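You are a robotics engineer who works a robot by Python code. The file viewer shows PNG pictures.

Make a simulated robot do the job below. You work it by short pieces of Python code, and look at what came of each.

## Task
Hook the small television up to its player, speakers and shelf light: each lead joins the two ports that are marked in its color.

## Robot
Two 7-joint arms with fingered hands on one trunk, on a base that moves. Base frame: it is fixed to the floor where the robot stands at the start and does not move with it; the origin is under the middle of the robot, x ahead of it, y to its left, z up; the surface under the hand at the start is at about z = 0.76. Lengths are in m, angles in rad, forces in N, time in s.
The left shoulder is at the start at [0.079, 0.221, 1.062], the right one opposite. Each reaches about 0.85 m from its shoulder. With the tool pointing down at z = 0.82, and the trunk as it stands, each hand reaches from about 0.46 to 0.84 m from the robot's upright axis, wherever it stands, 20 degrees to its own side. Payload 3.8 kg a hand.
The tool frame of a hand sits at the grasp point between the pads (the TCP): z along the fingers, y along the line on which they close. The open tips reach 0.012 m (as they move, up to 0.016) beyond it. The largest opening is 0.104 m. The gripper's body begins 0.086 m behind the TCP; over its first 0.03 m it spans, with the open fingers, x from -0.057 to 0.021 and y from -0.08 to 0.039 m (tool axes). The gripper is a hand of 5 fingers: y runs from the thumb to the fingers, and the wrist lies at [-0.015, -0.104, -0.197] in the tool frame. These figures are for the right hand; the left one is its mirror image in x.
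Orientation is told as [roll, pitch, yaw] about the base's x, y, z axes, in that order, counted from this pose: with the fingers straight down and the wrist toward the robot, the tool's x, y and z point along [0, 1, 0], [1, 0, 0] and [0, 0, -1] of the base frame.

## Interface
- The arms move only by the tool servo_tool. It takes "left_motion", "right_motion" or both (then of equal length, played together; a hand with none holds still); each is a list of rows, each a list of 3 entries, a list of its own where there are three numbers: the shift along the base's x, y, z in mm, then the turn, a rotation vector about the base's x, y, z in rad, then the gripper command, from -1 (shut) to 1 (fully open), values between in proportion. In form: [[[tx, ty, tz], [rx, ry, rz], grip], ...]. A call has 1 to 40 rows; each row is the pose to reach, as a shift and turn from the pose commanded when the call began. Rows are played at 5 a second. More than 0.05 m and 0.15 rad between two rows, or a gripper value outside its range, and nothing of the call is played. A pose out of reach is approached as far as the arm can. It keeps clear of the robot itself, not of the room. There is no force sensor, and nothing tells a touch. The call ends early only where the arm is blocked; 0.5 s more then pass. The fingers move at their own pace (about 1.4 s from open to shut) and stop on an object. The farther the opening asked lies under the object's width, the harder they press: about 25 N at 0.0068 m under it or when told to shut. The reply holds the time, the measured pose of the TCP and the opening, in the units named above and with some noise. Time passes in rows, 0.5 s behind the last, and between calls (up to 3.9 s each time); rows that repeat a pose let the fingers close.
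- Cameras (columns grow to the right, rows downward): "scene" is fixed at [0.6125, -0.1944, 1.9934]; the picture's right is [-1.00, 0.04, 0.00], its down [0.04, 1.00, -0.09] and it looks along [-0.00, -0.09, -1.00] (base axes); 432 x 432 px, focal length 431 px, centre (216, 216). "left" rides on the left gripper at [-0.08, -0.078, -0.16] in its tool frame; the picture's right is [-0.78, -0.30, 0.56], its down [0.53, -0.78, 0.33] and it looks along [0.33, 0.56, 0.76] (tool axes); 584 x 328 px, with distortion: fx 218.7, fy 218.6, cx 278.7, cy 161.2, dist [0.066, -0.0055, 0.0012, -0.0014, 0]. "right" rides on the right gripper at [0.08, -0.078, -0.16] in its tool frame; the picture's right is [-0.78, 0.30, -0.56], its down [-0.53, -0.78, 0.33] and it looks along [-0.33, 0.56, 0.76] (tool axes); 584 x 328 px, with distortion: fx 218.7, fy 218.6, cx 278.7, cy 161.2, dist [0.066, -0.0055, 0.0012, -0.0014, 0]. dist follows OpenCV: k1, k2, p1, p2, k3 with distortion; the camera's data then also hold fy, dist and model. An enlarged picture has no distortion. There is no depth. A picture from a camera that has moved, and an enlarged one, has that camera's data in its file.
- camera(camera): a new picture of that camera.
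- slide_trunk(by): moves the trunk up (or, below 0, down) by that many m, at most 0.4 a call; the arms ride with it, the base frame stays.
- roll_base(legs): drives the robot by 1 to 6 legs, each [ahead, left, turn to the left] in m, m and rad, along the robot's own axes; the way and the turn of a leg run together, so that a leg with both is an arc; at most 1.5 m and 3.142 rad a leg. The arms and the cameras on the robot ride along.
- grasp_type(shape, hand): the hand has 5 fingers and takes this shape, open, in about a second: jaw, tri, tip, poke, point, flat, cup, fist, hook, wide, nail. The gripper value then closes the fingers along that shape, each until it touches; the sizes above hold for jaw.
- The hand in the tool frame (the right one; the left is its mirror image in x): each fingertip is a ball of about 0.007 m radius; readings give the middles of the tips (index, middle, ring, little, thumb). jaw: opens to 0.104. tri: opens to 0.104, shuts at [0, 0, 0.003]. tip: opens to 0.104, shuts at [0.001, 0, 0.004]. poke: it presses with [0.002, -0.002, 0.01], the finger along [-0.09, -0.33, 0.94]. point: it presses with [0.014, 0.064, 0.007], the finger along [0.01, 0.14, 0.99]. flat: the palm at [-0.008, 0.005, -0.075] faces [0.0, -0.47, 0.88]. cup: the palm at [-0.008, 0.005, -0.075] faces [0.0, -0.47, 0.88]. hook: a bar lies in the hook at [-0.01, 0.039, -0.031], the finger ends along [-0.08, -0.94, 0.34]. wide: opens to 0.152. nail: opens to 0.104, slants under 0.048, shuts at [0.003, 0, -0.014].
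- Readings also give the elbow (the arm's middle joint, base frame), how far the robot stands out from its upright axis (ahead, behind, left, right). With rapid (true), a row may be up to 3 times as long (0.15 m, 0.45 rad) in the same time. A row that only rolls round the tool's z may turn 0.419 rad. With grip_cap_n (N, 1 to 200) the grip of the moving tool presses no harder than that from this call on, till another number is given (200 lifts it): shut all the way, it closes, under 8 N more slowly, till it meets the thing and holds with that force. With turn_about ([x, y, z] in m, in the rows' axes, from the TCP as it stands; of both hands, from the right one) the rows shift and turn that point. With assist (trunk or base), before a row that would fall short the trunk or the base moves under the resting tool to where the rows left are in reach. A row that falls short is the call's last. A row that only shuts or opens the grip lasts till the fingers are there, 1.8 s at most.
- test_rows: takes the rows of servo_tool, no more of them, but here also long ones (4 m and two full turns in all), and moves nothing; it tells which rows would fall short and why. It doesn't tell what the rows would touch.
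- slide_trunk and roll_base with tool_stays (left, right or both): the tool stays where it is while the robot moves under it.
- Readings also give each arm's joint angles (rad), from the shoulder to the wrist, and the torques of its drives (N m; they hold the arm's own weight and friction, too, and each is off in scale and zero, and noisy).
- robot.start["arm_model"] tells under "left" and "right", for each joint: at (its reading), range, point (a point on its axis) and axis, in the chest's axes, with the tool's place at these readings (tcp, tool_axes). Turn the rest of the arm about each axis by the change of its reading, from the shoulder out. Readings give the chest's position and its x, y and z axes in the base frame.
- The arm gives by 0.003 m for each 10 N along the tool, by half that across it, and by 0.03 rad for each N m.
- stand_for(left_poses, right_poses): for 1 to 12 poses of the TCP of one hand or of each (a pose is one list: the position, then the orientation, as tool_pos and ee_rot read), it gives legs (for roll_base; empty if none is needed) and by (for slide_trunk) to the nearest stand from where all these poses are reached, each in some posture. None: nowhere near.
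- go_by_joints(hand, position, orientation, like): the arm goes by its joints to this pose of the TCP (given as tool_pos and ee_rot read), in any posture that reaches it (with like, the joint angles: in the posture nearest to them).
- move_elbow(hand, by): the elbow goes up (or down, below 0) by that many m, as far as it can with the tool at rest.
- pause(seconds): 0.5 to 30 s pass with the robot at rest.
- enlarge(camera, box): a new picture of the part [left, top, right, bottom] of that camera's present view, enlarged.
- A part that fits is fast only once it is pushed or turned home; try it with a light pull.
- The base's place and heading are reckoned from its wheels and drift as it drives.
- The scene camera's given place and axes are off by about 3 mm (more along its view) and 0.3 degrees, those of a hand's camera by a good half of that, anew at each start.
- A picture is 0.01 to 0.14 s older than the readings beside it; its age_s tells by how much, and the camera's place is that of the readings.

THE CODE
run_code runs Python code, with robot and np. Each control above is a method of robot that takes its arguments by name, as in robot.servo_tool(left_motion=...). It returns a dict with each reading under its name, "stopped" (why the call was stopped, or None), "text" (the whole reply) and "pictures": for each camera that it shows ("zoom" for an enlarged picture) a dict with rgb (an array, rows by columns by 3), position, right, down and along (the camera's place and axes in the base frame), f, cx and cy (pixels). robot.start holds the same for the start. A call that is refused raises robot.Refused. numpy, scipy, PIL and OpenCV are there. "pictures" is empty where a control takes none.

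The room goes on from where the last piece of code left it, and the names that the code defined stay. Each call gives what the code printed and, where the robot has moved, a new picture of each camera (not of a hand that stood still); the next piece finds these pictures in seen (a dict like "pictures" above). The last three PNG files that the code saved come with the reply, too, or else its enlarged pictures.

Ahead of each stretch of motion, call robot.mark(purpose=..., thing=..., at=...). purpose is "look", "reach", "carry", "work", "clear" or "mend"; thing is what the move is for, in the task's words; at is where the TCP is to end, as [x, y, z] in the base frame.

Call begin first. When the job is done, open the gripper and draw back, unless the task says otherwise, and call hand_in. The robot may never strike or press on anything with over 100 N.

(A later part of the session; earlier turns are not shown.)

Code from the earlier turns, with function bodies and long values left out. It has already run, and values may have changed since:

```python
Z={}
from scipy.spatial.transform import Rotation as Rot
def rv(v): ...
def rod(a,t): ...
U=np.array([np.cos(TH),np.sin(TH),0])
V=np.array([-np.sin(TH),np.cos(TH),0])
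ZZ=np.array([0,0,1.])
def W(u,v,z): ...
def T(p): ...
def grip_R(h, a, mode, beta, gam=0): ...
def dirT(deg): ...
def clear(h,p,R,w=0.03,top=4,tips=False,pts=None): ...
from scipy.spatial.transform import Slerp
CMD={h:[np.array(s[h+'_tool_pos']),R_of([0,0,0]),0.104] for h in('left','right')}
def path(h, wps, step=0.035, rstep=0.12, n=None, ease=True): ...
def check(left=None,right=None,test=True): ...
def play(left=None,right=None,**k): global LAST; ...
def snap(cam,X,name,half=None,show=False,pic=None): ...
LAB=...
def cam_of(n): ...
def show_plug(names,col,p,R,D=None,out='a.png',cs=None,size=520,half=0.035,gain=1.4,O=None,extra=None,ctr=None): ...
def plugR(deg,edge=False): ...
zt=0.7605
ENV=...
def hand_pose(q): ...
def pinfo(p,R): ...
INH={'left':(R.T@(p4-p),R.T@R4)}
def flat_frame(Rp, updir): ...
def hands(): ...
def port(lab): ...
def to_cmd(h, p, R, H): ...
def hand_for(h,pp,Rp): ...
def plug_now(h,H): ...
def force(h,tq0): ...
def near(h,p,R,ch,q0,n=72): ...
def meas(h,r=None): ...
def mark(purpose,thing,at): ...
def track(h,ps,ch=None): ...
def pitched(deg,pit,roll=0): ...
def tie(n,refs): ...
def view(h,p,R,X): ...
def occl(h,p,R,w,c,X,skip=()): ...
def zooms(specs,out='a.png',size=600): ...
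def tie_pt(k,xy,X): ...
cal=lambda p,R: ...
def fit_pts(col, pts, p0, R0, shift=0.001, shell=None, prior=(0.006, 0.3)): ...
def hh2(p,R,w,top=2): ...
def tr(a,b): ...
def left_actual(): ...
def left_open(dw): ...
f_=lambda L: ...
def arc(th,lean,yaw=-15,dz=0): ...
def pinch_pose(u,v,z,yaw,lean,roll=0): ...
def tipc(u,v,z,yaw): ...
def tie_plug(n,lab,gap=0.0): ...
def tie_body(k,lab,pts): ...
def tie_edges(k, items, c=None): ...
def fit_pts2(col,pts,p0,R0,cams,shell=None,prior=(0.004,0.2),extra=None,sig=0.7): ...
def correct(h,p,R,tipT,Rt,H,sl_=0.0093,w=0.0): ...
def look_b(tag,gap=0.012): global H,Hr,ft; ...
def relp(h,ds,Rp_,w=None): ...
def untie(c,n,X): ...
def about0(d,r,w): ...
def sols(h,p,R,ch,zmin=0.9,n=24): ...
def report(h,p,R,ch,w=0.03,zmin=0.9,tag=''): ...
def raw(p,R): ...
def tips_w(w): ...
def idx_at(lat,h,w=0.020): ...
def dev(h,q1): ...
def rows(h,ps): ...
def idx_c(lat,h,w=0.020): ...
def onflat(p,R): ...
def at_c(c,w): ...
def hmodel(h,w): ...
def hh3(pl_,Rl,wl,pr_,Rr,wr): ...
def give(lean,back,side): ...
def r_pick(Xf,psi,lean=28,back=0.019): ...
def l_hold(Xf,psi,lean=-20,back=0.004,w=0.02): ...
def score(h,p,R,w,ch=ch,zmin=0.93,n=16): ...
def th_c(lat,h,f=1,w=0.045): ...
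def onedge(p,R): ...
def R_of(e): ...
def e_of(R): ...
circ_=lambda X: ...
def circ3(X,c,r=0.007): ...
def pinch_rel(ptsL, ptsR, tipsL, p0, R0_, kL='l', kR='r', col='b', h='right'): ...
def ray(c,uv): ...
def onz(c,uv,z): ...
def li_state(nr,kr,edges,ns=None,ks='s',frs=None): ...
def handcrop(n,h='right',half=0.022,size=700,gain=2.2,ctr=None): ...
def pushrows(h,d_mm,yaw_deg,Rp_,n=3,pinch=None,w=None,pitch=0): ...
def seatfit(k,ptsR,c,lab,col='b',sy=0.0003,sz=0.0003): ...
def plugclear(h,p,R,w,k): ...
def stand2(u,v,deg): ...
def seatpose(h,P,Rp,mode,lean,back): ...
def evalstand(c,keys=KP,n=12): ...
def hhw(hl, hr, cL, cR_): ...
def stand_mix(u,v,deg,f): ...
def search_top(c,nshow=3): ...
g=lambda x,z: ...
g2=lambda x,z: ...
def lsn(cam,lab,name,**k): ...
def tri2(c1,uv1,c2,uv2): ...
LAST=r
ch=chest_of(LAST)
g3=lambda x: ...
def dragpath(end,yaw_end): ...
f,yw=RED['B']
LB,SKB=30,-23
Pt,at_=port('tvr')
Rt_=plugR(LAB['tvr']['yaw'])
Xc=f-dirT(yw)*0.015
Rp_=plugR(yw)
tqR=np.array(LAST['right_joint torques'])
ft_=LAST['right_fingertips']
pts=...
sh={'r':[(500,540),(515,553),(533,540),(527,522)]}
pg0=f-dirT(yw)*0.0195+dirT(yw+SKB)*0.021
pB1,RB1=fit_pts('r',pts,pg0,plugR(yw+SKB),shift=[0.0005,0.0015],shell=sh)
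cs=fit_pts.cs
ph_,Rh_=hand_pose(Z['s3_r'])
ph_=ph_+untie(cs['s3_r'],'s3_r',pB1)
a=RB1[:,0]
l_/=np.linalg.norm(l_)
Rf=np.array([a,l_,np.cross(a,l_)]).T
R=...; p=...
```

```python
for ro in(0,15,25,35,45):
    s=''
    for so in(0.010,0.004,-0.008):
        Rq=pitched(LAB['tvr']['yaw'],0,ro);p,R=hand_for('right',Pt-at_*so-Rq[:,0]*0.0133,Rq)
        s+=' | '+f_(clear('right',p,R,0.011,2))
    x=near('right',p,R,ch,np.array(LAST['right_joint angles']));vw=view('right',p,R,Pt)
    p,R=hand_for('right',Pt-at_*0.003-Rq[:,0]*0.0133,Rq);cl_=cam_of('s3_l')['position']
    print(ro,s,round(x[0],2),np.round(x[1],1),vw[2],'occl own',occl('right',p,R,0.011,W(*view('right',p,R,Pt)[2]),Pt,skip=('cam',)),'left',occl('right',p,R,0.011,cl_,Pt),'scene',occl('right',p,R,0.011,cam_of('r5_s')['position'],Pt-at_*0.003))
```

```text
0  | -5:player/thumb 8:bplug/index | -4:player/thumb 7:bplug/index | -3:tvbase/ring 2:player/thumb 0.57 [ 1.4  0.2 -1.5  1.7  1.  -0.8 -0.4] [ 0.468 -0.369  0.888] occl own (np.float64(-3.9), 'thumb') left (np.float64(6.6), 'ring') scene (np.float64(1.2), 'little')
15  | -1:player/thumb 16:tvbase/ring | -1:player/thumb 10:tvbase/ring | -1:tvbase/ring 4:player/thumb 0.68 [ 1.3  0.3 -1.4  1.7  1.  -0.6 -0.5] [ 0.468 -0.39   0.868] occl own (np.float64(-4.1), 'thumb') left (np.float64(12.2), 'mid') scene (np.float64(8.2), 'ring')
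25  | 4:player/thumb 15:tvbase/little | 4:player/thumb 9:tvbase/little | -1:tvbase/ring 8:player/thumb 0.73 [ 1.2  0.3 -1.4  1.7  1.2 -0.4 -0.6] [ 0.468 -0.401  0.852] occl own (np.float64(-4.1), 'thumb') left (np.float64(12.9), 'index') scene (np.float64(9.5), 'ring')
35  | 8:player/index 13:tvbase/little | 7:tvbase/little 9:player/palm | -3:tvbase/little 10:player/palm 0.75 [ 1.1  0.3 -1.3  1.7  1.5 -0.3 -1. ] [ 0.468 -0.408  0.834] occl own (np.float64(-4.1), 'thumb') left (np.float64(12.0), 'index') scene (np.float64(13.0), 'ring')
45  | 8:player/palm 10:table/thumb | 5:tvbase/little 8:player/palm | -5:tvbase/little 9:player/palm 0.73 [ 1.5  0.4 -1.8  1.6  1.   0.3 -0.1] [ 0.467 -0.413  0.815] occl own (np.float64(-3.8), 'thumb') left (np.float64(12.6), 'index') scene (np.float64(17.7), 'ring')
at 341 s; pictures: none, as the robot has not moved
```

```python
RO=27;RqT=pitched(LAB['tvr']['yaw'],0,RO)
p0_,R0_,_=CMD['right']
pE1,RE1=hand_for('right',Pt-at_*(0.012+0.0133)-V*0.085+ZZ*0.002,RqT)
S2=Slerp([0,1],Rot.from_matrix([R0_,RE1]))
lift=[(p0_+ZZ*0.008,R0_,0),(p0_+ZZ*0.016-U*0.002-V*0.001,R0_,0)]
CMD_save=CMD['right'];CMD['right']=list(lift[-1])
ps=lift+path('right',[(p0_+ZZ*0.02-U*0.045-V*0.010,R0_,0),(W(0.675,-0.49,0.784),S2(0.12).as_matrix(),0),(W(0.63,-0.45,0.79),S2(0.6).as_matrix(),0),(pE1,RE1,0)],step=0.018,rstep=0.08);CMD['right']=CMD_save
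print([f_([y for y in clear('right',p,R,0.011,3) if y[1]!='table'][:1]) for p,R,w in ps]);_=track('right',ps);check(right=ps)
print([np.round(T(p+R@INH['right'][0]+R@INH['right'][1][:,0]*0.0133),3).tolist() for p,R,w in ps[::2]])
```

```text
['15:Rspk/wrist', '16:screen/palm', '15:screen/palm', '15:screen/palm', '16:screen/palm', '17:screen/palm', '18:screen/palm', '19:screen/mid', '24:screen/mid', '31:screen/ring', '39:screen/ring', '46:screen/ring', '49:screen/little', '50:screen/little', '43:tvbase/index', '38:tvbase/index', '35:tvbase/index', '33:tvbase/index', '28:player/index']
right track: unreachable [] min margin 0.59 max jump 0.14 min clear (6, 'table', 'thumb') end elbow [ 0.29 -0.8   0.96] q [ 1.39  0.61 -1.56  1.84  1.65 -0.26 -0.98]
right 19 rows; min clear ((6, 'table', 'thumb'), 0)
every row is in reach
right fingertips at the last pose, as now bent (base frame): [[0.483, -0.516, 0.808], [0.468, -0.543, 0.835], [0.474, -0.555, 0.848], [0.478, -0.563, 0.857], [0.475, -0.537, 0.8]]
[[0.802, -0.497, 0.773], [0.788, -0.501, 0.781], [0.764, -0.505, 0.784], [0.736, -0.508, 0.787], [0.704, -0.503, 0.792], [0.677, -0.49, 0.795], [0.655, -0.466, 0.797], [0.643, -0.441, 0.799], [0.633, -0.416, 0.8], [0.626, -0.391, 0.801]]
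at 341 s; pictures: scene
```

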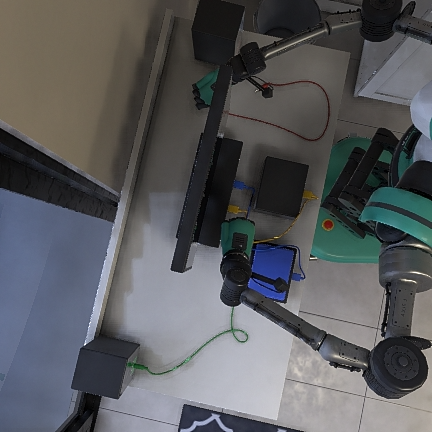

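```python
mark('carry','red lead plug to the television',hand_for('right',Pt,RqT)[0])
play(right=ps,grip_cap_n=6)
H=hands();pp,Rp_=plug_now('right',H);Xc=pp-Rp_[:,0]*0.008
snap('right',Xc,'s4_r',half=45);snap('left',Xc,'s4_l',half=16);snap('scene',Xc,'s4_s',half=14)
print(LAST['right_fingertips'][0],LAST['right_fingertips'][4])
zooms({'r':('s4_r',Xc,0.035,2.0),'l':('s4_l',Xc,0.035,2.0),'s':('s4_s',Xc,0.035,1.8)},size=650)
```

```text
right T [ 0.6028 -0.3847  0.7933] err mm [-1.3  0.1 -0.3] rot [0.003 0.003 0.001] w 0.0076 q [ 1.25  0.61 -1.4   1.85  1.56 -0.37 -0.96] elb [ 0.29 -0.79  0.93]
[0.0028, 0.0107, -0.0138] [0.0039, -0.0131, -0.0151]
at 345 s; pictures: scene, right, a.png
```

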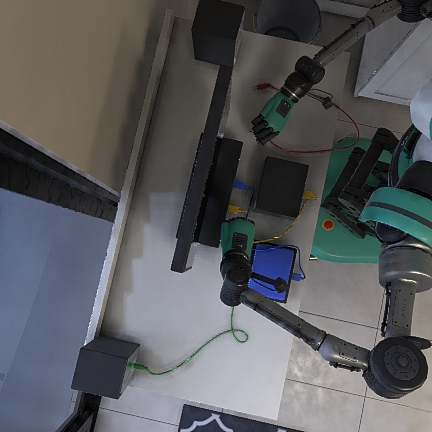

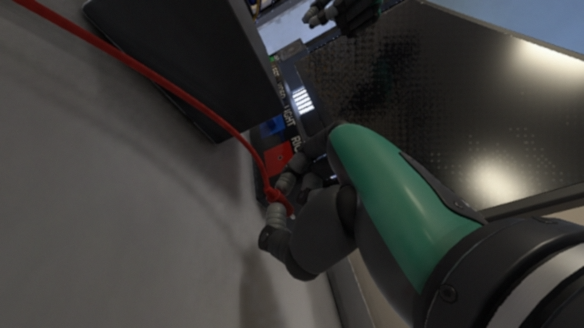

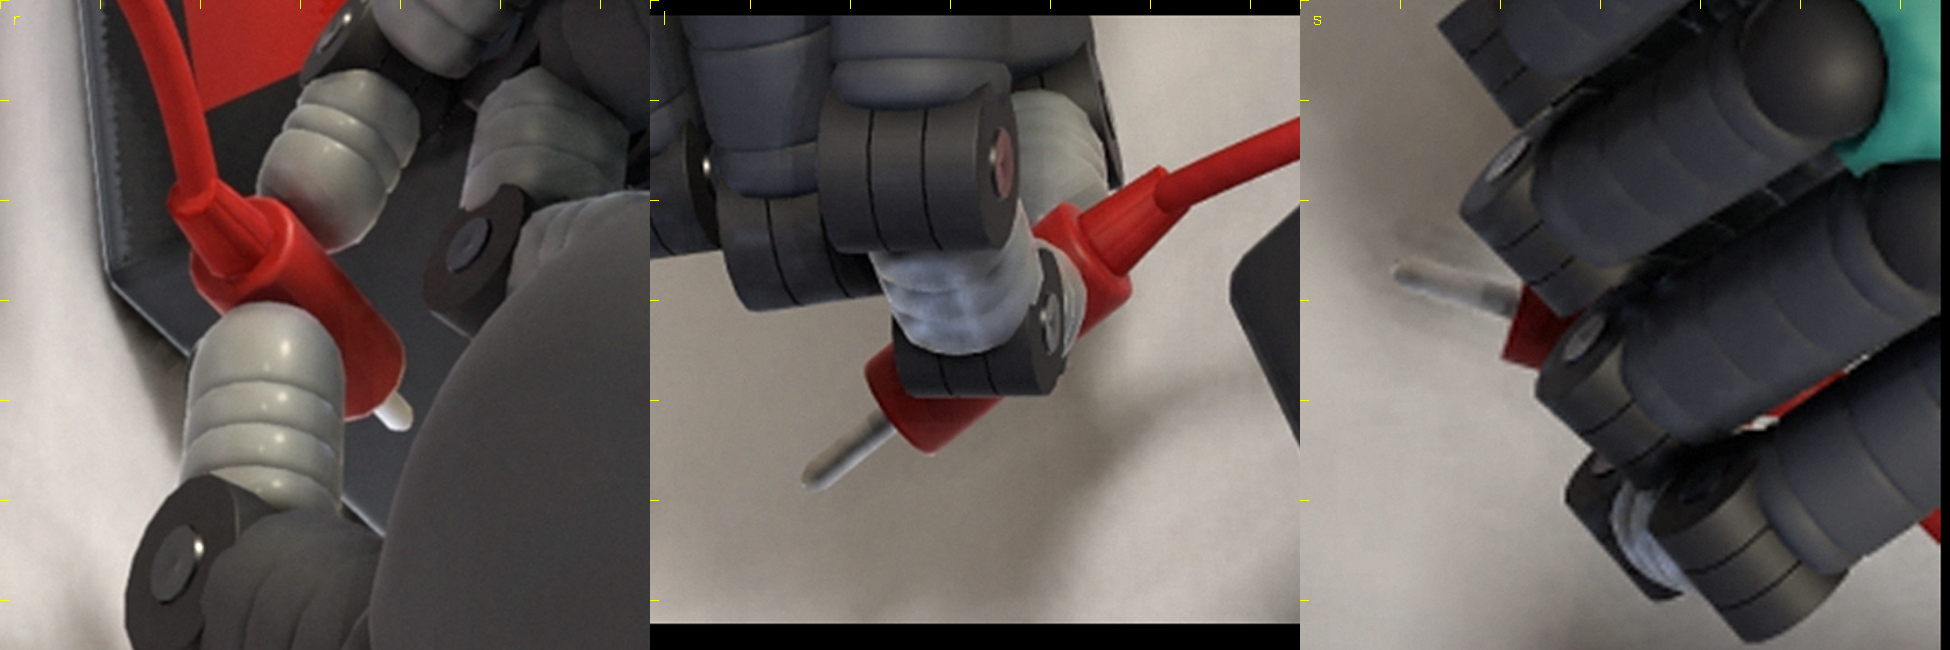

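```python
pts={'r':[(250,197),(280,202),(310,232),(360,292),(398,340),(405,368),(388,400),(350,418),(191,262),(198,292),(215,312)],
'l':[(215,370),(238,348),(390,228),(420,203),(480,282),(470,305),(438,330),(345,403),(282,453),(240,420)],
's':[(203,357),(235,367),(218,295)]}
sh={'r':[(378,412),(395,430),(410,425),(410,405)],'l':[(152,480),(165,490),(162,465),(225,412),(240,437)],'s':[(92,268),(100,259),(104,281),(200,284),(195,314)]}
pB2,RB2=fit_pts('r',pts,pp,Rp_,shift=[0.0003,0.002,0.0015],shell=sh)
print(pinfo(pB2,RB2));cs=fit_pts.cs
def setinh(h,n,p,a,cs=None,keep=True):
    ph,Rh=hand_pose(Z[n])
    if cs:ph=ph+untie(cs[n],n,p)
    Rold=Rh@INH[h][1];ax=np.cross(Rold[:,0],a);s=np.linalg.norm(ax);Rn=(rod(ax/s,np.arcsin(s)) if s>1e-9 else np.eye(3))@Rold
    old=INH[h];INH[h]=(Rh.T@(p-ph),Rh.T@Rn);ft=Z[n]['last'][h+'_fingertips']
    print('moved in hand',np.round(1000*INH[h][1].T@(INH[h][0]-old[0]),1),np.round(np.degrees(Rot.from_matrix(old[1].T@INH[h][1]).as_rotvec()),1),'index',np.round(1000*Rn.T@(ph+Rh@ft[0]-p),1),'thumb',np.round(1000*Rn.T@(ph+Rh@ft[4]-p),1),'lean %.1f skew %.1f'%(np.degrees(np.arcsin(Rh[:,2]@a)),np.degrees(np.arcsin(Rh[:,1]@a))))
setinh('right','s4_r',pB2,RB2[:,0],cs)
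show_plug(['s4_r','s4_l','s4_s'],'r',pB2,RB2,out='b.png',size=600,gain=2.0,half=0.03,cs=cs)
```

```text
res [ 1.   1.   1.8  0.4 -1.2  0.7  0.2 -1.  -0.1  1.3  2.8  1.4 -0.6 -2.9  2.   0.6 -0.6 -0.9 -1.5 -0.4 -0.1 -0.7 -0.3 -2.9 -1.7  2.3 -0.3  0.9  1.2  1.5 -0.1
 -2.  -1.   2.6  1.5 -0.1 -2.5 -0. ] shifts [ 0.02  0.06 -1.25  3.57 -3.14  0.7 ] sd [0.63 0.33 0.34] [6.7 0.2 0.3]
front [ 0.6108 -0.3928  0.8022] yaw -4.5 pitch 1.9 roll 28.5
moved in hand [ 1.2 -1.1  0.2] [ 0.  -3.4 -1.9] index [-18.6  13.7   1.9] thumb [-20.9 -10.1   2.6] lean 26.6 skew 1.7
at 345 s; pictures: b.png
```

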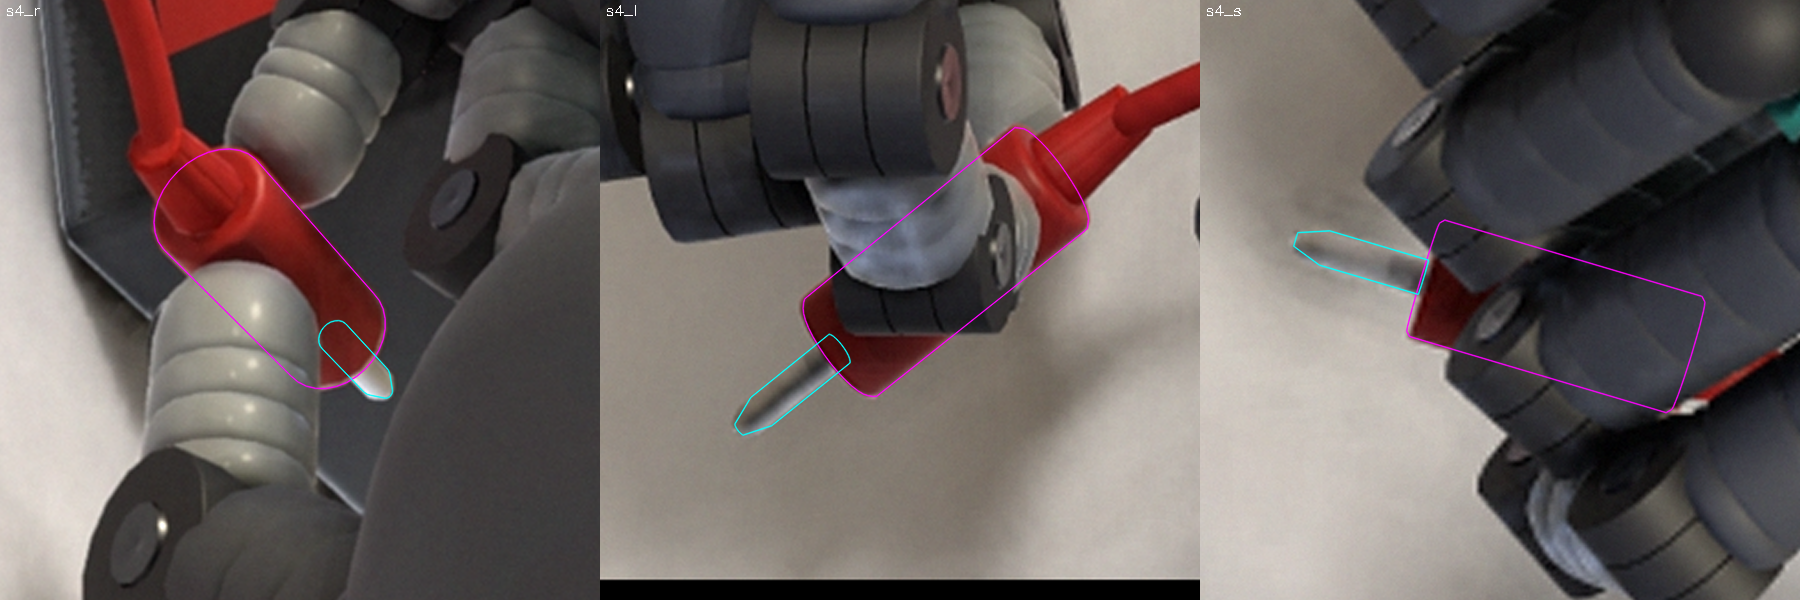

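```python
snap('left',LAB['tvr']['c'],'s4_lt',half=20);snap('right',LAB['tvr']['c'],'s4_rt',half=36)
cl=tie('s4_lt',[('tvr',(0,1,2,3))]);dL=untie(cl,'s4_lt',Pt)
zooms({'rt':('s4_rt',LAB['tvr']['c'],0.035,2.0)},size=650,out='a.png')
cr=tie('s4_rt',[('tvr',(0,2,3))]);dR=untie(cr,'s4_rt',Pt)
print('left off',np.round(1000*Rt_.T@dL,1),'right off',np.round(1000*Rt_.T@dR,1))
def shifted(n,d):c=cam_of(n);c['position']=c['position']-d;return c
cams={'r':shifted('s4_r',dR),'l':shifted('s4_l',dL),'s':cam_of('s4_s')}
pB3,RB3=fit_pts2('r',{k:pts[k] for k in'rl'},pB2,RB2,cams,shell={k:sh[k] for k in 'rl'},prior=(0.006,0.1));print(pinfo(pB3,RB3))
show_plug(['s4_r','s4_l','s4_s'],'r',pB3,RB3,out='b.png',size=600,gain=2.0,half=0.03,cs={'s4_r':cams['r'],'s4_l':cams['l']})
```

```text
s4_lt tie px [ 0.058  -0.0303] [ 0.1 -0.1  0.1 -0.1]
s4_rt tie px [-0.4244 -3.4109] [ 0.4  0.4 -0. ]
left off [-0. -0. -0.] right off [-0.6  0.7  0.3]
res [ 2.1  2.   2.8  1.4  0.1  2.6  2.2  0.6  0.8  1.9  3.3  0.7 -1.1 -2.8  3.2  2.1 -0.4 -0.5 -0.8  0.1 -0.6 -1.9  3.1  1.7  2.2  1.1  2.7 -1.  -2.8 -0. ] sd [0.06 0.07 0.05] [4.1 0.2 0.2]
front [ 0.6141 -0.3918  0.801 ] yaw -4.7 pitch 1.9 roll 28.8
at 345 s; pictures: a.png, b.png
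```

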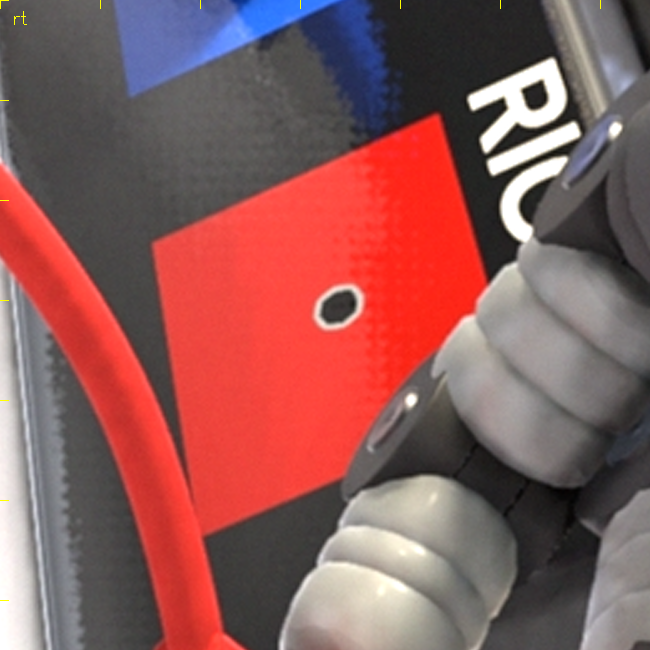

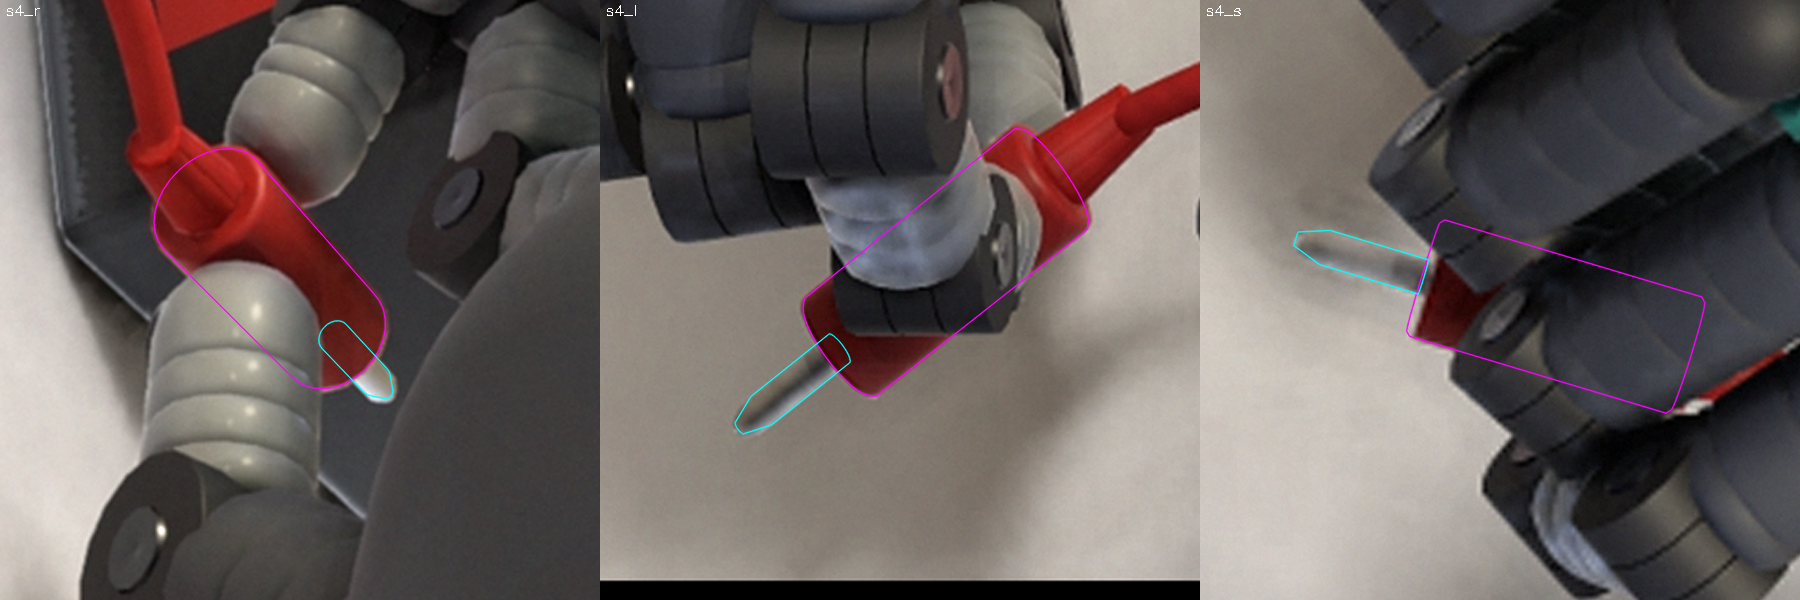

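```python
ph_,Rh_=hand_pose(Z['s4_r']);Hc={'right':(ph_-dR+(pB3-pB2+dR)*0.5,Rh_)}
a3=RB3[:,0];INH['right']=(Rh_.T@(pB3-Hc['right'][0]),INH['right'][1])
Rold=Rh_@INH['right'][1];ax=np.cross(Rold[:,0],a3);INH['right']=(INH['right'][0],Rh_.T@rv(ax)@Rold)
pB3_,RB3_=plug_now('right',Hc);offc_=Hc['right'][0]-CMD['right'][0];print(np.round(1000*T(offc_),1))
RqT=pitched(LAB['tvr']['yaw'],0,29)
def tgt(d_mm,Rq=None,H_=None,P=None):
    Rq=RqT if Rq is None else Rq;return correct('right',pB3_,RB3_,Pt+Rt_@np.array(d_mm)/1000,Rq,Hc,sl_=0.0133)
ps=path('right',[tgt((-6.5,-50,2)),tgt((-5,-15,1)),tgt((-4.5,0,0))],step=0.012)
print([f_(clear('right',p+offc_,R,0.011,2)) for p,R,w in ps]);_=track('right',ps)
for dd in(0,4,8):p,R,w=tgt((dd,0,0));print(dd,f_(clear('right',p+offc_,R,0.011,3)))
```

```text
[-0.9 -0.4  0.6]
['21:table/thumb 22:player/index', '17:player/index 21:table/thumb', '13:player/index 20:tvbase/ring', '10:player/index 15:tvbase/ring', '10:player/index 14:tvbase/ring', '10:player/index 12:tvbase/little', '10:player/index 10:tvbase/little', '10:player/index 10:tvbase/little', '9:tvbase/little 10:player/thumb']
right track: unreachable [] min margin 0.68 max jump 0.05 min clear (8, 'tvbase', 'little') end elbow [ 0.33 -0.74  0.94] q [ 1.34  0.37 -1.52  1.7   1.5  -0.31 -0.83]
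0 5:tvbase/little 10:player/thumb 19:table/thumb
4 3:tvbase/little 12:player/thumb 19:table/thumb
8 0:tvbase/ring 13:player/thumb 19:table/thumb
at 345 s; pictures: none, as the robot has not moved
```

```python
play(right=ps)
def look_tv(tag,edgesL=(0,1,2,3)):
    X=Pt-at_*0.012
    snap('right',X,tag+'_r',half=45);snap('left',X,tag+'_l',half=20);snap('scene',X,tag+'_s',half=14)
    zooms({'r':(tag+'_r',X,0.035,2.0),'l':(tag+'_l',X,0.035,2.0),'s':(tag+'_s',X,0.035,1.8)},size=650);print(LAST['right_fingertips'][0],LAST['right_fingertips'][4])
look_tv('s5')
```

```text
right T [ 0.6079 -0.3015  0.7928] err mm [-1.5 -1.7  0.5] rot [-0.002  0.004 -0.002] w 0.0078 q [ 1.29  0.38 -1.46  1.72  1.45 -0.36 -0.82] elb [ 0.34 -0.74  0.93]
[0.0037, 0.0102, -0.014] [0.0022, -0.0144, -0.0142]
at 348 s; pictures: scene, right, a.png
```

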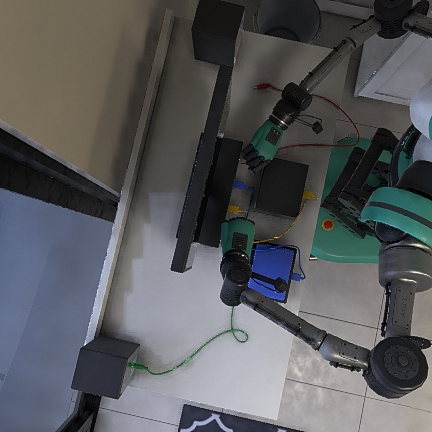

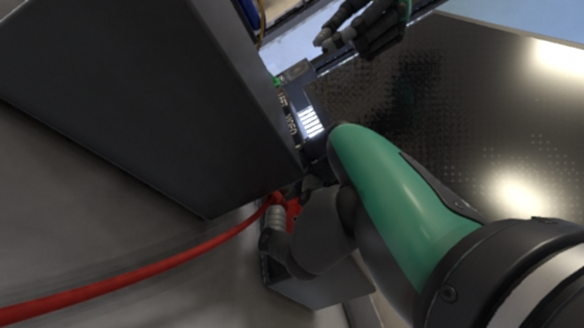

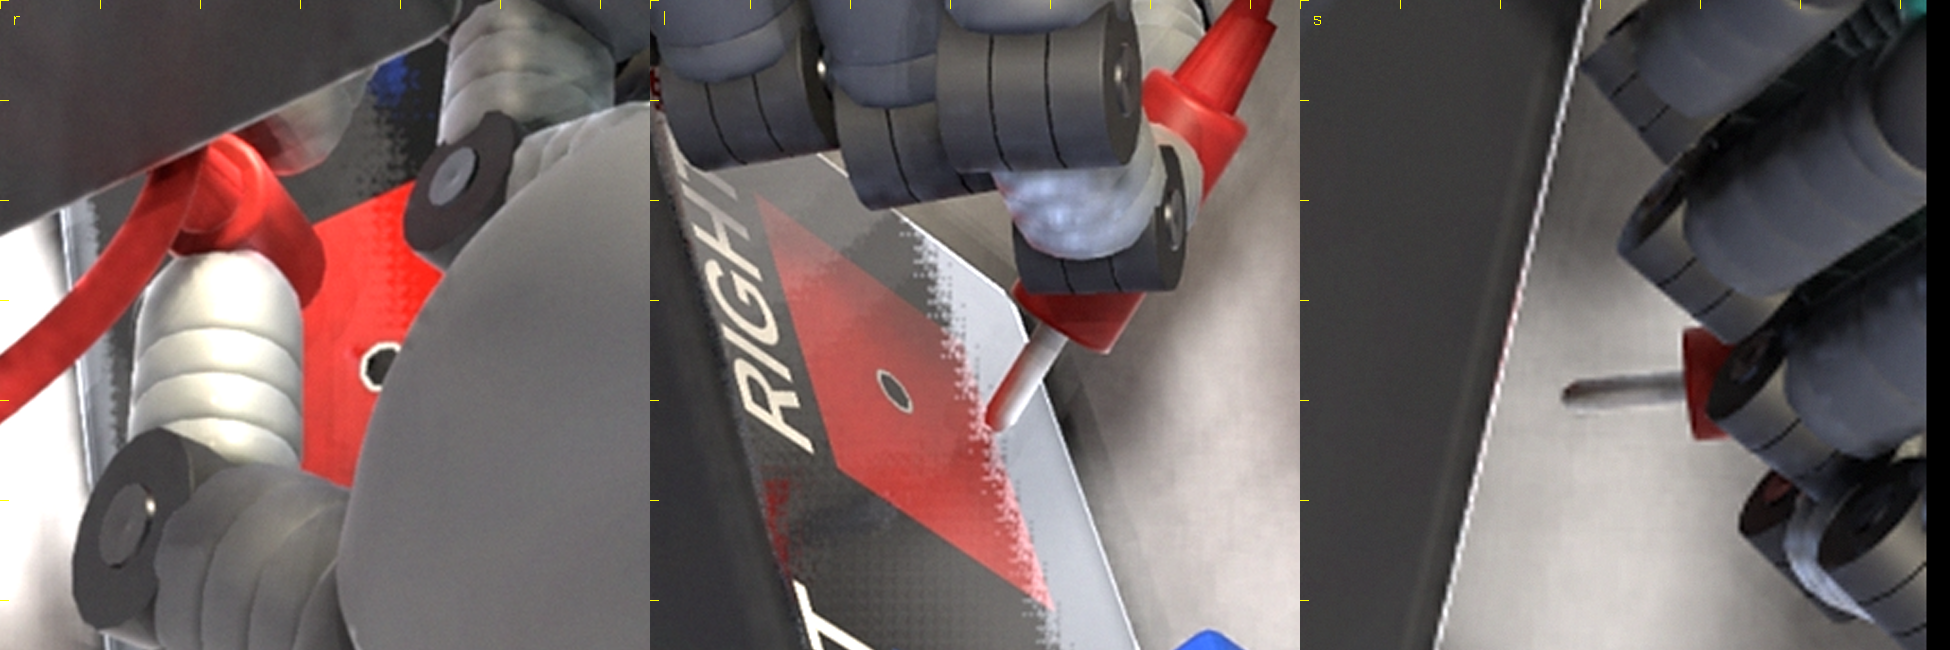

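```python
def fit_tv(tag,pts,sh,tieL,tieR,p0,R0_,lab='tvr',P=None,sS=None):
    cl=tie_edges('l',tieL) if isinstance(tieL,list) else tie_pt('l',tieL,port(lab)[0]);cr=tie_edges('r',tieR) if isinstance(tieR,list) else tie_pt('r',tieR,port(lab)[0])
    cS=cam_of(tag+'_s');cS['position']=cS['position']-SOFF
    cams={'l':cl,'r':cr,'s':cS};p,R=fit_pts2('r',pts,p0,R0_,cams,shell=sh,prior=(0.01,0.4),sig=1.0)
    P,a=port(lab);Rp=plugR(LAB[lab]['yaw']);d=Rp.T@R[:,0]
    print('tip-port',np.round(1000*Rp.T@(p+R[:,0]*0.0133-P),2),'front',np.round(1000*Rp.T@(p-P),2),'yaw %.1f pitch %.1f'%(np.degrees(np.arctan2(d[1],d[0])),np.degrees(np.arcsin(d[2]))))
    show_plug([tag+'_r',tag+'_l',tag+'_s'],'r',p,R,out='b.png',size=560,gain=2.0,half=0.03,cs={tag+'_r':cr,tag+'_l':cl,tag+'_s':cS});return p,R,untie(cr,tag+'_r',P)
SOFF=np.zeros(3)
pts={'r':[(225,133),(255,148),(285,195),(318,238),(325,270),(305,305),(172,238)],'l':[(363,300),(400,323),(455,353),(490,298),(493,85),(510,70),(597,125),(560,185)],'s':[(383,331),(410,328),(394,436),(425,438),(386,380)]}
sh={'l':[(335,412),(338,428),(355,428),(385,333),(410,345),(345,395)],'s':[(262,396),(275,380),(278,407),(370,373),(372,401)]}
Hs=hand_pose(Z['s5_r']);pp,Rp_=plug_now('right',{'right':Hs})
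pB4,RB4,dR=fit_tv('s5',pts,sh,(245,391),(383,366),pp,rod(ZZ,0.3)@Rp_)
INH_old=INH['right'];Hc={'right':(Hs[0]-dR,Hs[1])};ft_=LAST['right_fingertips']
a=RB4[:,0];print('lean %.1f skew %.1f'%(np.degrees(np.arcsin(Hs[1][:,2]@a)),np.degrees(np.arcsin(Hs[1][:,1]@a))),[np.round(1000*a@(Hc['right'][0]+Hs[1]@ft_[i]-pB4),1) for i in(0,4)])
print('boot end',np.round(T(pB4-a*0.0376),4))
```

```text
l tie px [ 1.1 -0. ]
r tie px [ 5.8 -2.7]
res [-1.4  0.3 -1.6 -1.   0.1  0.  -2.3  2.4 -1.   1.8 -0.2 -0.  -0.3  0.8 -1.4 -0.7 -1.1 -1.7  1.  -3.5  2.2  2.3  1.9 -1.1 -1.3 -0.5 -0.2  2.3 -0.1 -1.9 -0.7] sd [0.07 0.07 0.11] [9.8 0.6 0.6]
tip-port [-7.28  8.05 -5.45] front [-19.82   4.2   -3.27] yaw 17.1 pitch -9.4
lean 42.3 skew 11.7 [np.float64(-19.3), np.float64(-23.4)]
boot end [ 0.5823 -0.312   0.802 ]
at 348 s; pictures: b.png
```

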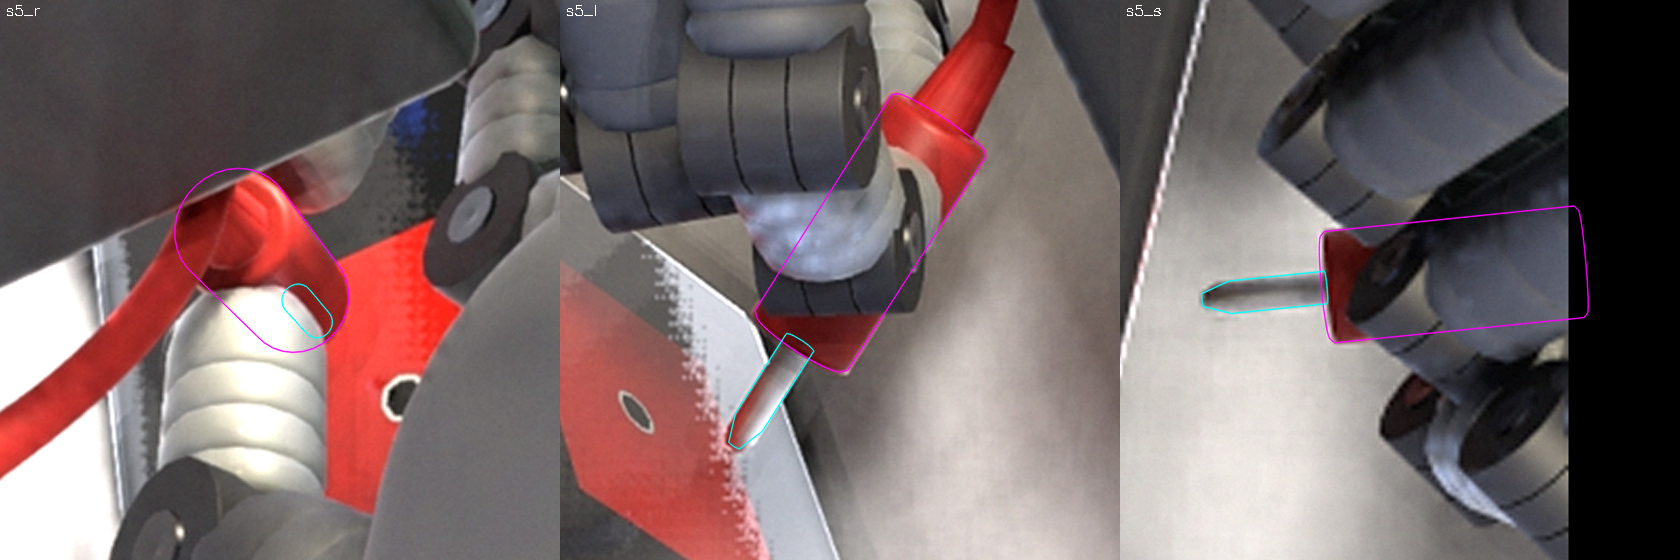

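```python
ph4,Rh4=Hc['right'];a4=RB4[:,0];pin4=ph4+Rh4@((np.array(ft_[0])+ft_[4])/2);tip4=pB4+a4*0.0133
cin=Rh4.T@(pB4-a4*0.0213-ph4);ain=Rh4.T@a4;print('pinch on axis in tool',np.round(cin*1000,1))
for lean in(27,31,35,39):
  for ro in(29,38,47):
    for sk in(0,5):
      R=rod(at_,np.radians(ro))@rod(ZZ,-np.radians(sk))@grip_R('right',at_,'L',lean)
      a_=R@ain;mis=np.degrees(np.arccos(a_@at_))
      p1=Pt-at_*0.002-a_*0.0346-R@cin;p2=Pt+at_*0.0025-at_*0.0346-R@cin;p3=Pt+at_*0.0133-at_*0.0346-R@cin
      print(lean,ro,sk,'mis %.0f'%mis,'|',f_(clear('right',p1,R,0.011,1)),'|',f_(clear('right',p2,R,0.011,2)),'|',f_(clear('right',p3,R,0.011,1)))
```

```text
pinch on axis in tool [  5.1  -2.8 -11.5]
27 29 0 mis 20 | 9:tvbase/ring | 4:tvbase/little 12:player/thumb | -5:tvbase/ring
27 29 5 mis 18 | 10:tvbase/ring | 4:tvbase/little 9:player/thumb | -5:tvbase/ring
27 38 0 mis 20 | 5:tvbase/little | 1:tvbase/little 12:player/palm | -5:tvbase/ring
27 38 5 mis 18 | 6:tvbase/little | 1:tvbase/little 13:player/palm | -6:tvbase/ring
27 47 0 mis 20 | 3:tvbase/little | 0:tvbase/little 10:player/palm | -9:tvbase/little
27 47 5 mis 18 | 3:tvbase/little | -2:tvbase/little 11:table/thumb | -10:tvbase/little
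31 29 0 mis 17 | 11:player/index | 8:tvbase/little 10:player/thumb | -2:tvbase/ring
31 29 5 mis 14 | 12:tvbase/ring | 7:player/thumb 7:tvbase/little | -3:tvbase/ring
31 38 0 mis 17 | 8:tvbase/little | 5:tvbase/little 9:player/palm | -2:tvbase/ring
31 38 5 mis 14 | 9:tvbase/little | 5:tvbase/little 10:player/palm | -3:tvbase/ring
31 47 0 mis 17 | 6:tvbase/little | 3:tvbase/little 8:player/palm | -7:tvbase/little
31 47 5 mis 14 | 6:tvbase/little | 2:tvbase/little 9:player/palm | -7:tvbase/little
35 29 0 mis 14 | 7:player/index | 8:player/index 11:tvbase/little | 1:tvbase/ring
35 29 5 mis 11 | 10:player/index | 5:player/thumb 10:tvbase/ring | 0:tvbase/ring
35 38 0 mis 14 | 7:player/index | 6:player/palm 9:tvbase/little | 0:tvbase/little
35 38 5 mis 11 | 11:player/palm | 8:player/palm 8:tvbase/little | -1:tvbase/little
35 47 0 mis 14 | 6:player/index | 5:player/palm 7:tvbase/little | -4:tvbase/little
35 47 5 mis 11 | 10:player/palm | 6:tvbase/little 7:player/palm | -3:tvbase/little
39 29 0 mis 13 | 2:player/index | 5:player/index 14:tvbase/ring | 4:tvbase/ring
39 29 5 mis 8 | 6:player/index | 4:player/thumb 13:tvbase/ring | 3:tvbase/ring
39 38 0 mis 13 | 3:player/palm | 3:player/palm 12:tvbase/little | 3:player/palm
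39 38 5 mis 8 | 6:player/palm | 5:player/palm 12:tvbase/little | 2:tvbase/ring
39 47 0 mis 13 | 3:player/palm | 2:player/palm 8:table/cam | 0:tvbase/little
39 47 5 mis 8 | 5:player/palm | 4:player/palm 10:tvbase/little | 0:tvbase/little
at 348 s; pictures: none, as the robot has not moved
```

```python
Rn=rod(at_,np.radians(32))@rod(ZZ,-np.radians(5))@grip_R('right',at_,'L',36)
tin=Rh4.T@(tip4-ph4);pn=Pt-at_*0.003-Rn@tin
pc_,Rc_=to_cmd('right',pn,Rn,Hc)
ps=path('right',[(pc_,Rc_,0)],n=5);offc_=ph4-CMD['right'][0]
print([f_(clear('right',p+offc_,R,0.011,1)) for p,R,w in ps]);_=track('right',ps)
mark('work','red lead plug into the television',Pt)
play(right=ps);look_tv('s6')
```

```text
['10:player/index', '10:player/index', '10:player/index', '9:player/index', '9:player/index']
right track: unreachable [] min margin 0.71 max jump 0.12 min clear (9, 'player', 'index') end elbow [ 0.3  -0.73  0.88] q [ 1.1   0.4  -1.35  1.8   0.89 -0.31 -0.47]
right T [ 0.6111 -0.3063  0.7957] err mm [-2.2 -1.5  0.6] rot [ 0.004  0.007 -0.001] w 0.0086 q [ 1.08  0.39 -1.33  1.81  0.91 -0.33 -0.49] elb [ 0.3  -0.74  0.89]
[0.0037, 0.0102, -0.014] [0.0018, -0.0137, -0.0151]
at 349 s; pictures: scene, right, a.png
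```

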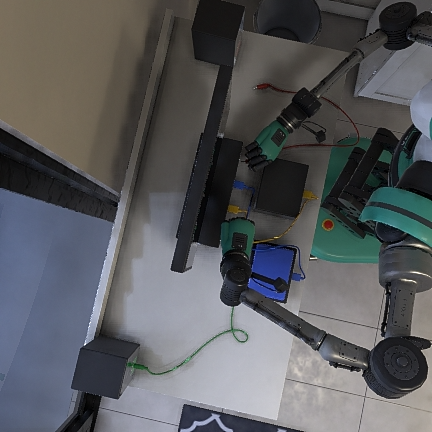

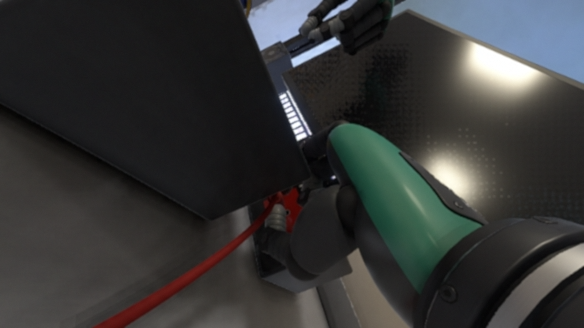

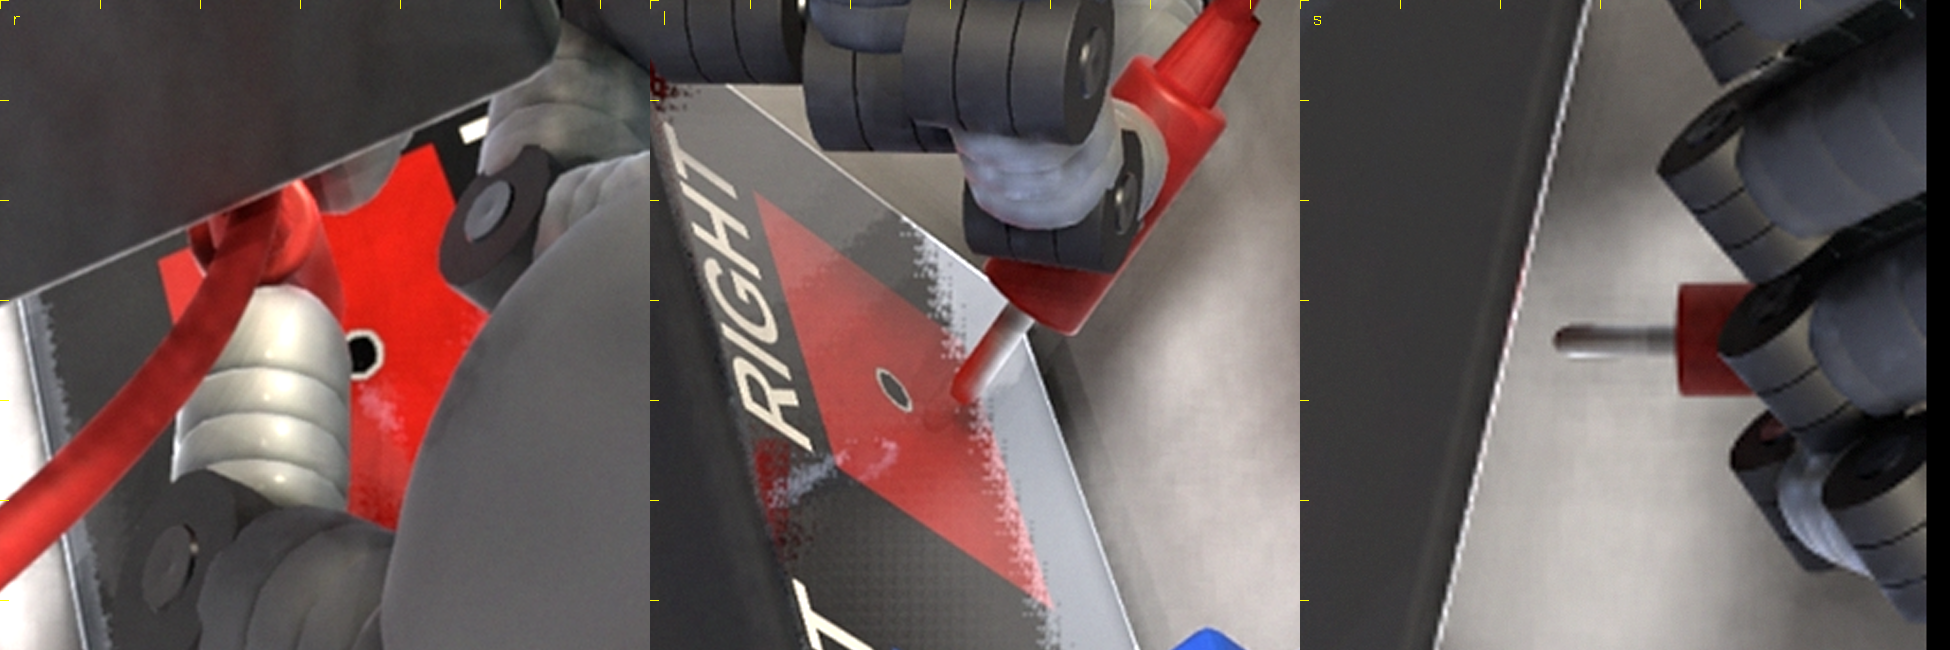

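```python
pts={'r':[(302,183),(320,215),(335,265),(343,305),(188,228),(198,262)],'l':[(335,268),(375,312),(420,334),(445,300),(500,228),(575,122),(470,80),(492,58)],'s':[(380,288),(410,284),(380,392),(415,395),(377,340)]}
sh={'l':[(301,392),(305,403),(320,402),(350,304),(380,328),(312,365)],'s':[(254,340),(272,325),(272,358),(360,326),(360,356)]}
Hs=hand_pose(Z['s6_r']);pB5,RB5,dR=fit_tv('s6',pts,sh,(245,389),(361,354),Pt-at_*0.018,plugR(8))
Hc={'right':(Hs[0]-dR,Hs[1])};a=RB5[:,0];ft_=LAST['right_fingertips']
print('lean %.1f skew %.1f'%(np.degrees(np.arcsin(Hs[1][:,2]@a)),np.degrees(np.arcsin(Hs[1][:,1]@a))),[np.round(1000*a@(Hc['right'][0]+Hs[1]@ft_[i]-pB5),1) for i in(0,4)])
```

```text
l tie px [ 1.1 -1. ]
r tie px [ 1.4 -5.3]
res [ 0.5  0.9 -1.3 -1.4  0.5  0.2  1.   0.7  1.3 -1.  -0.4 -0.5  0.  -0.5 -1.8  0.1 -1.6 -0.1 -3.1  1.   2.7  2.4  2.2  0.5 -0.3 -1.   2.4  1.2 -0.8 -0.6] sd [0.07 0.08 0.11] [10.1  0.3  0.9]
tip-port [-4.95  2.82 -4.1 ] front [-17.8   -0.05  -2.21] yaw 12.6 pitch -8.1
lean 48.4 skew 11.0 [np.float64(-19.1), np.float64(-23.3)]
at 349 s; pictures: b.png
```

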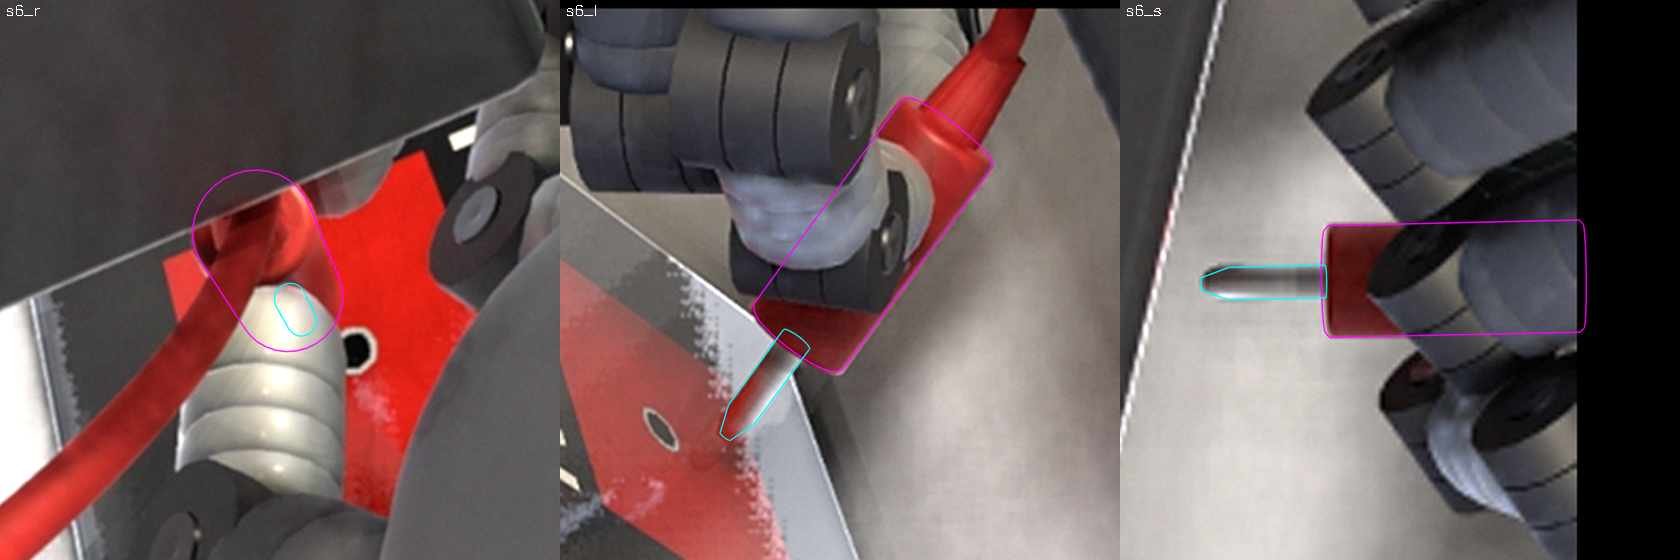

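```python
play(right=relp('right',[(1.5,-1.6,2.4),(3.7,-2.8,4.1)],Rt_));look_tv('s7')
```

```text
right T [ 0.6161 -0.3078  0.7989] err mm [-0.8 -0.2 -0.3] rot [0.004 0.005 0.001] w 0.0084 q [ 1.11  0.4  -1.34  1.8   0.94 -0.32 -0.5 ] elb [ 0.3  -0.74  0.89]
[0.0041, 0.0084, -0.0142] [0.0018, -0.0137, -0.0151]
at 350 s; pictures: scene, right, a.png
```

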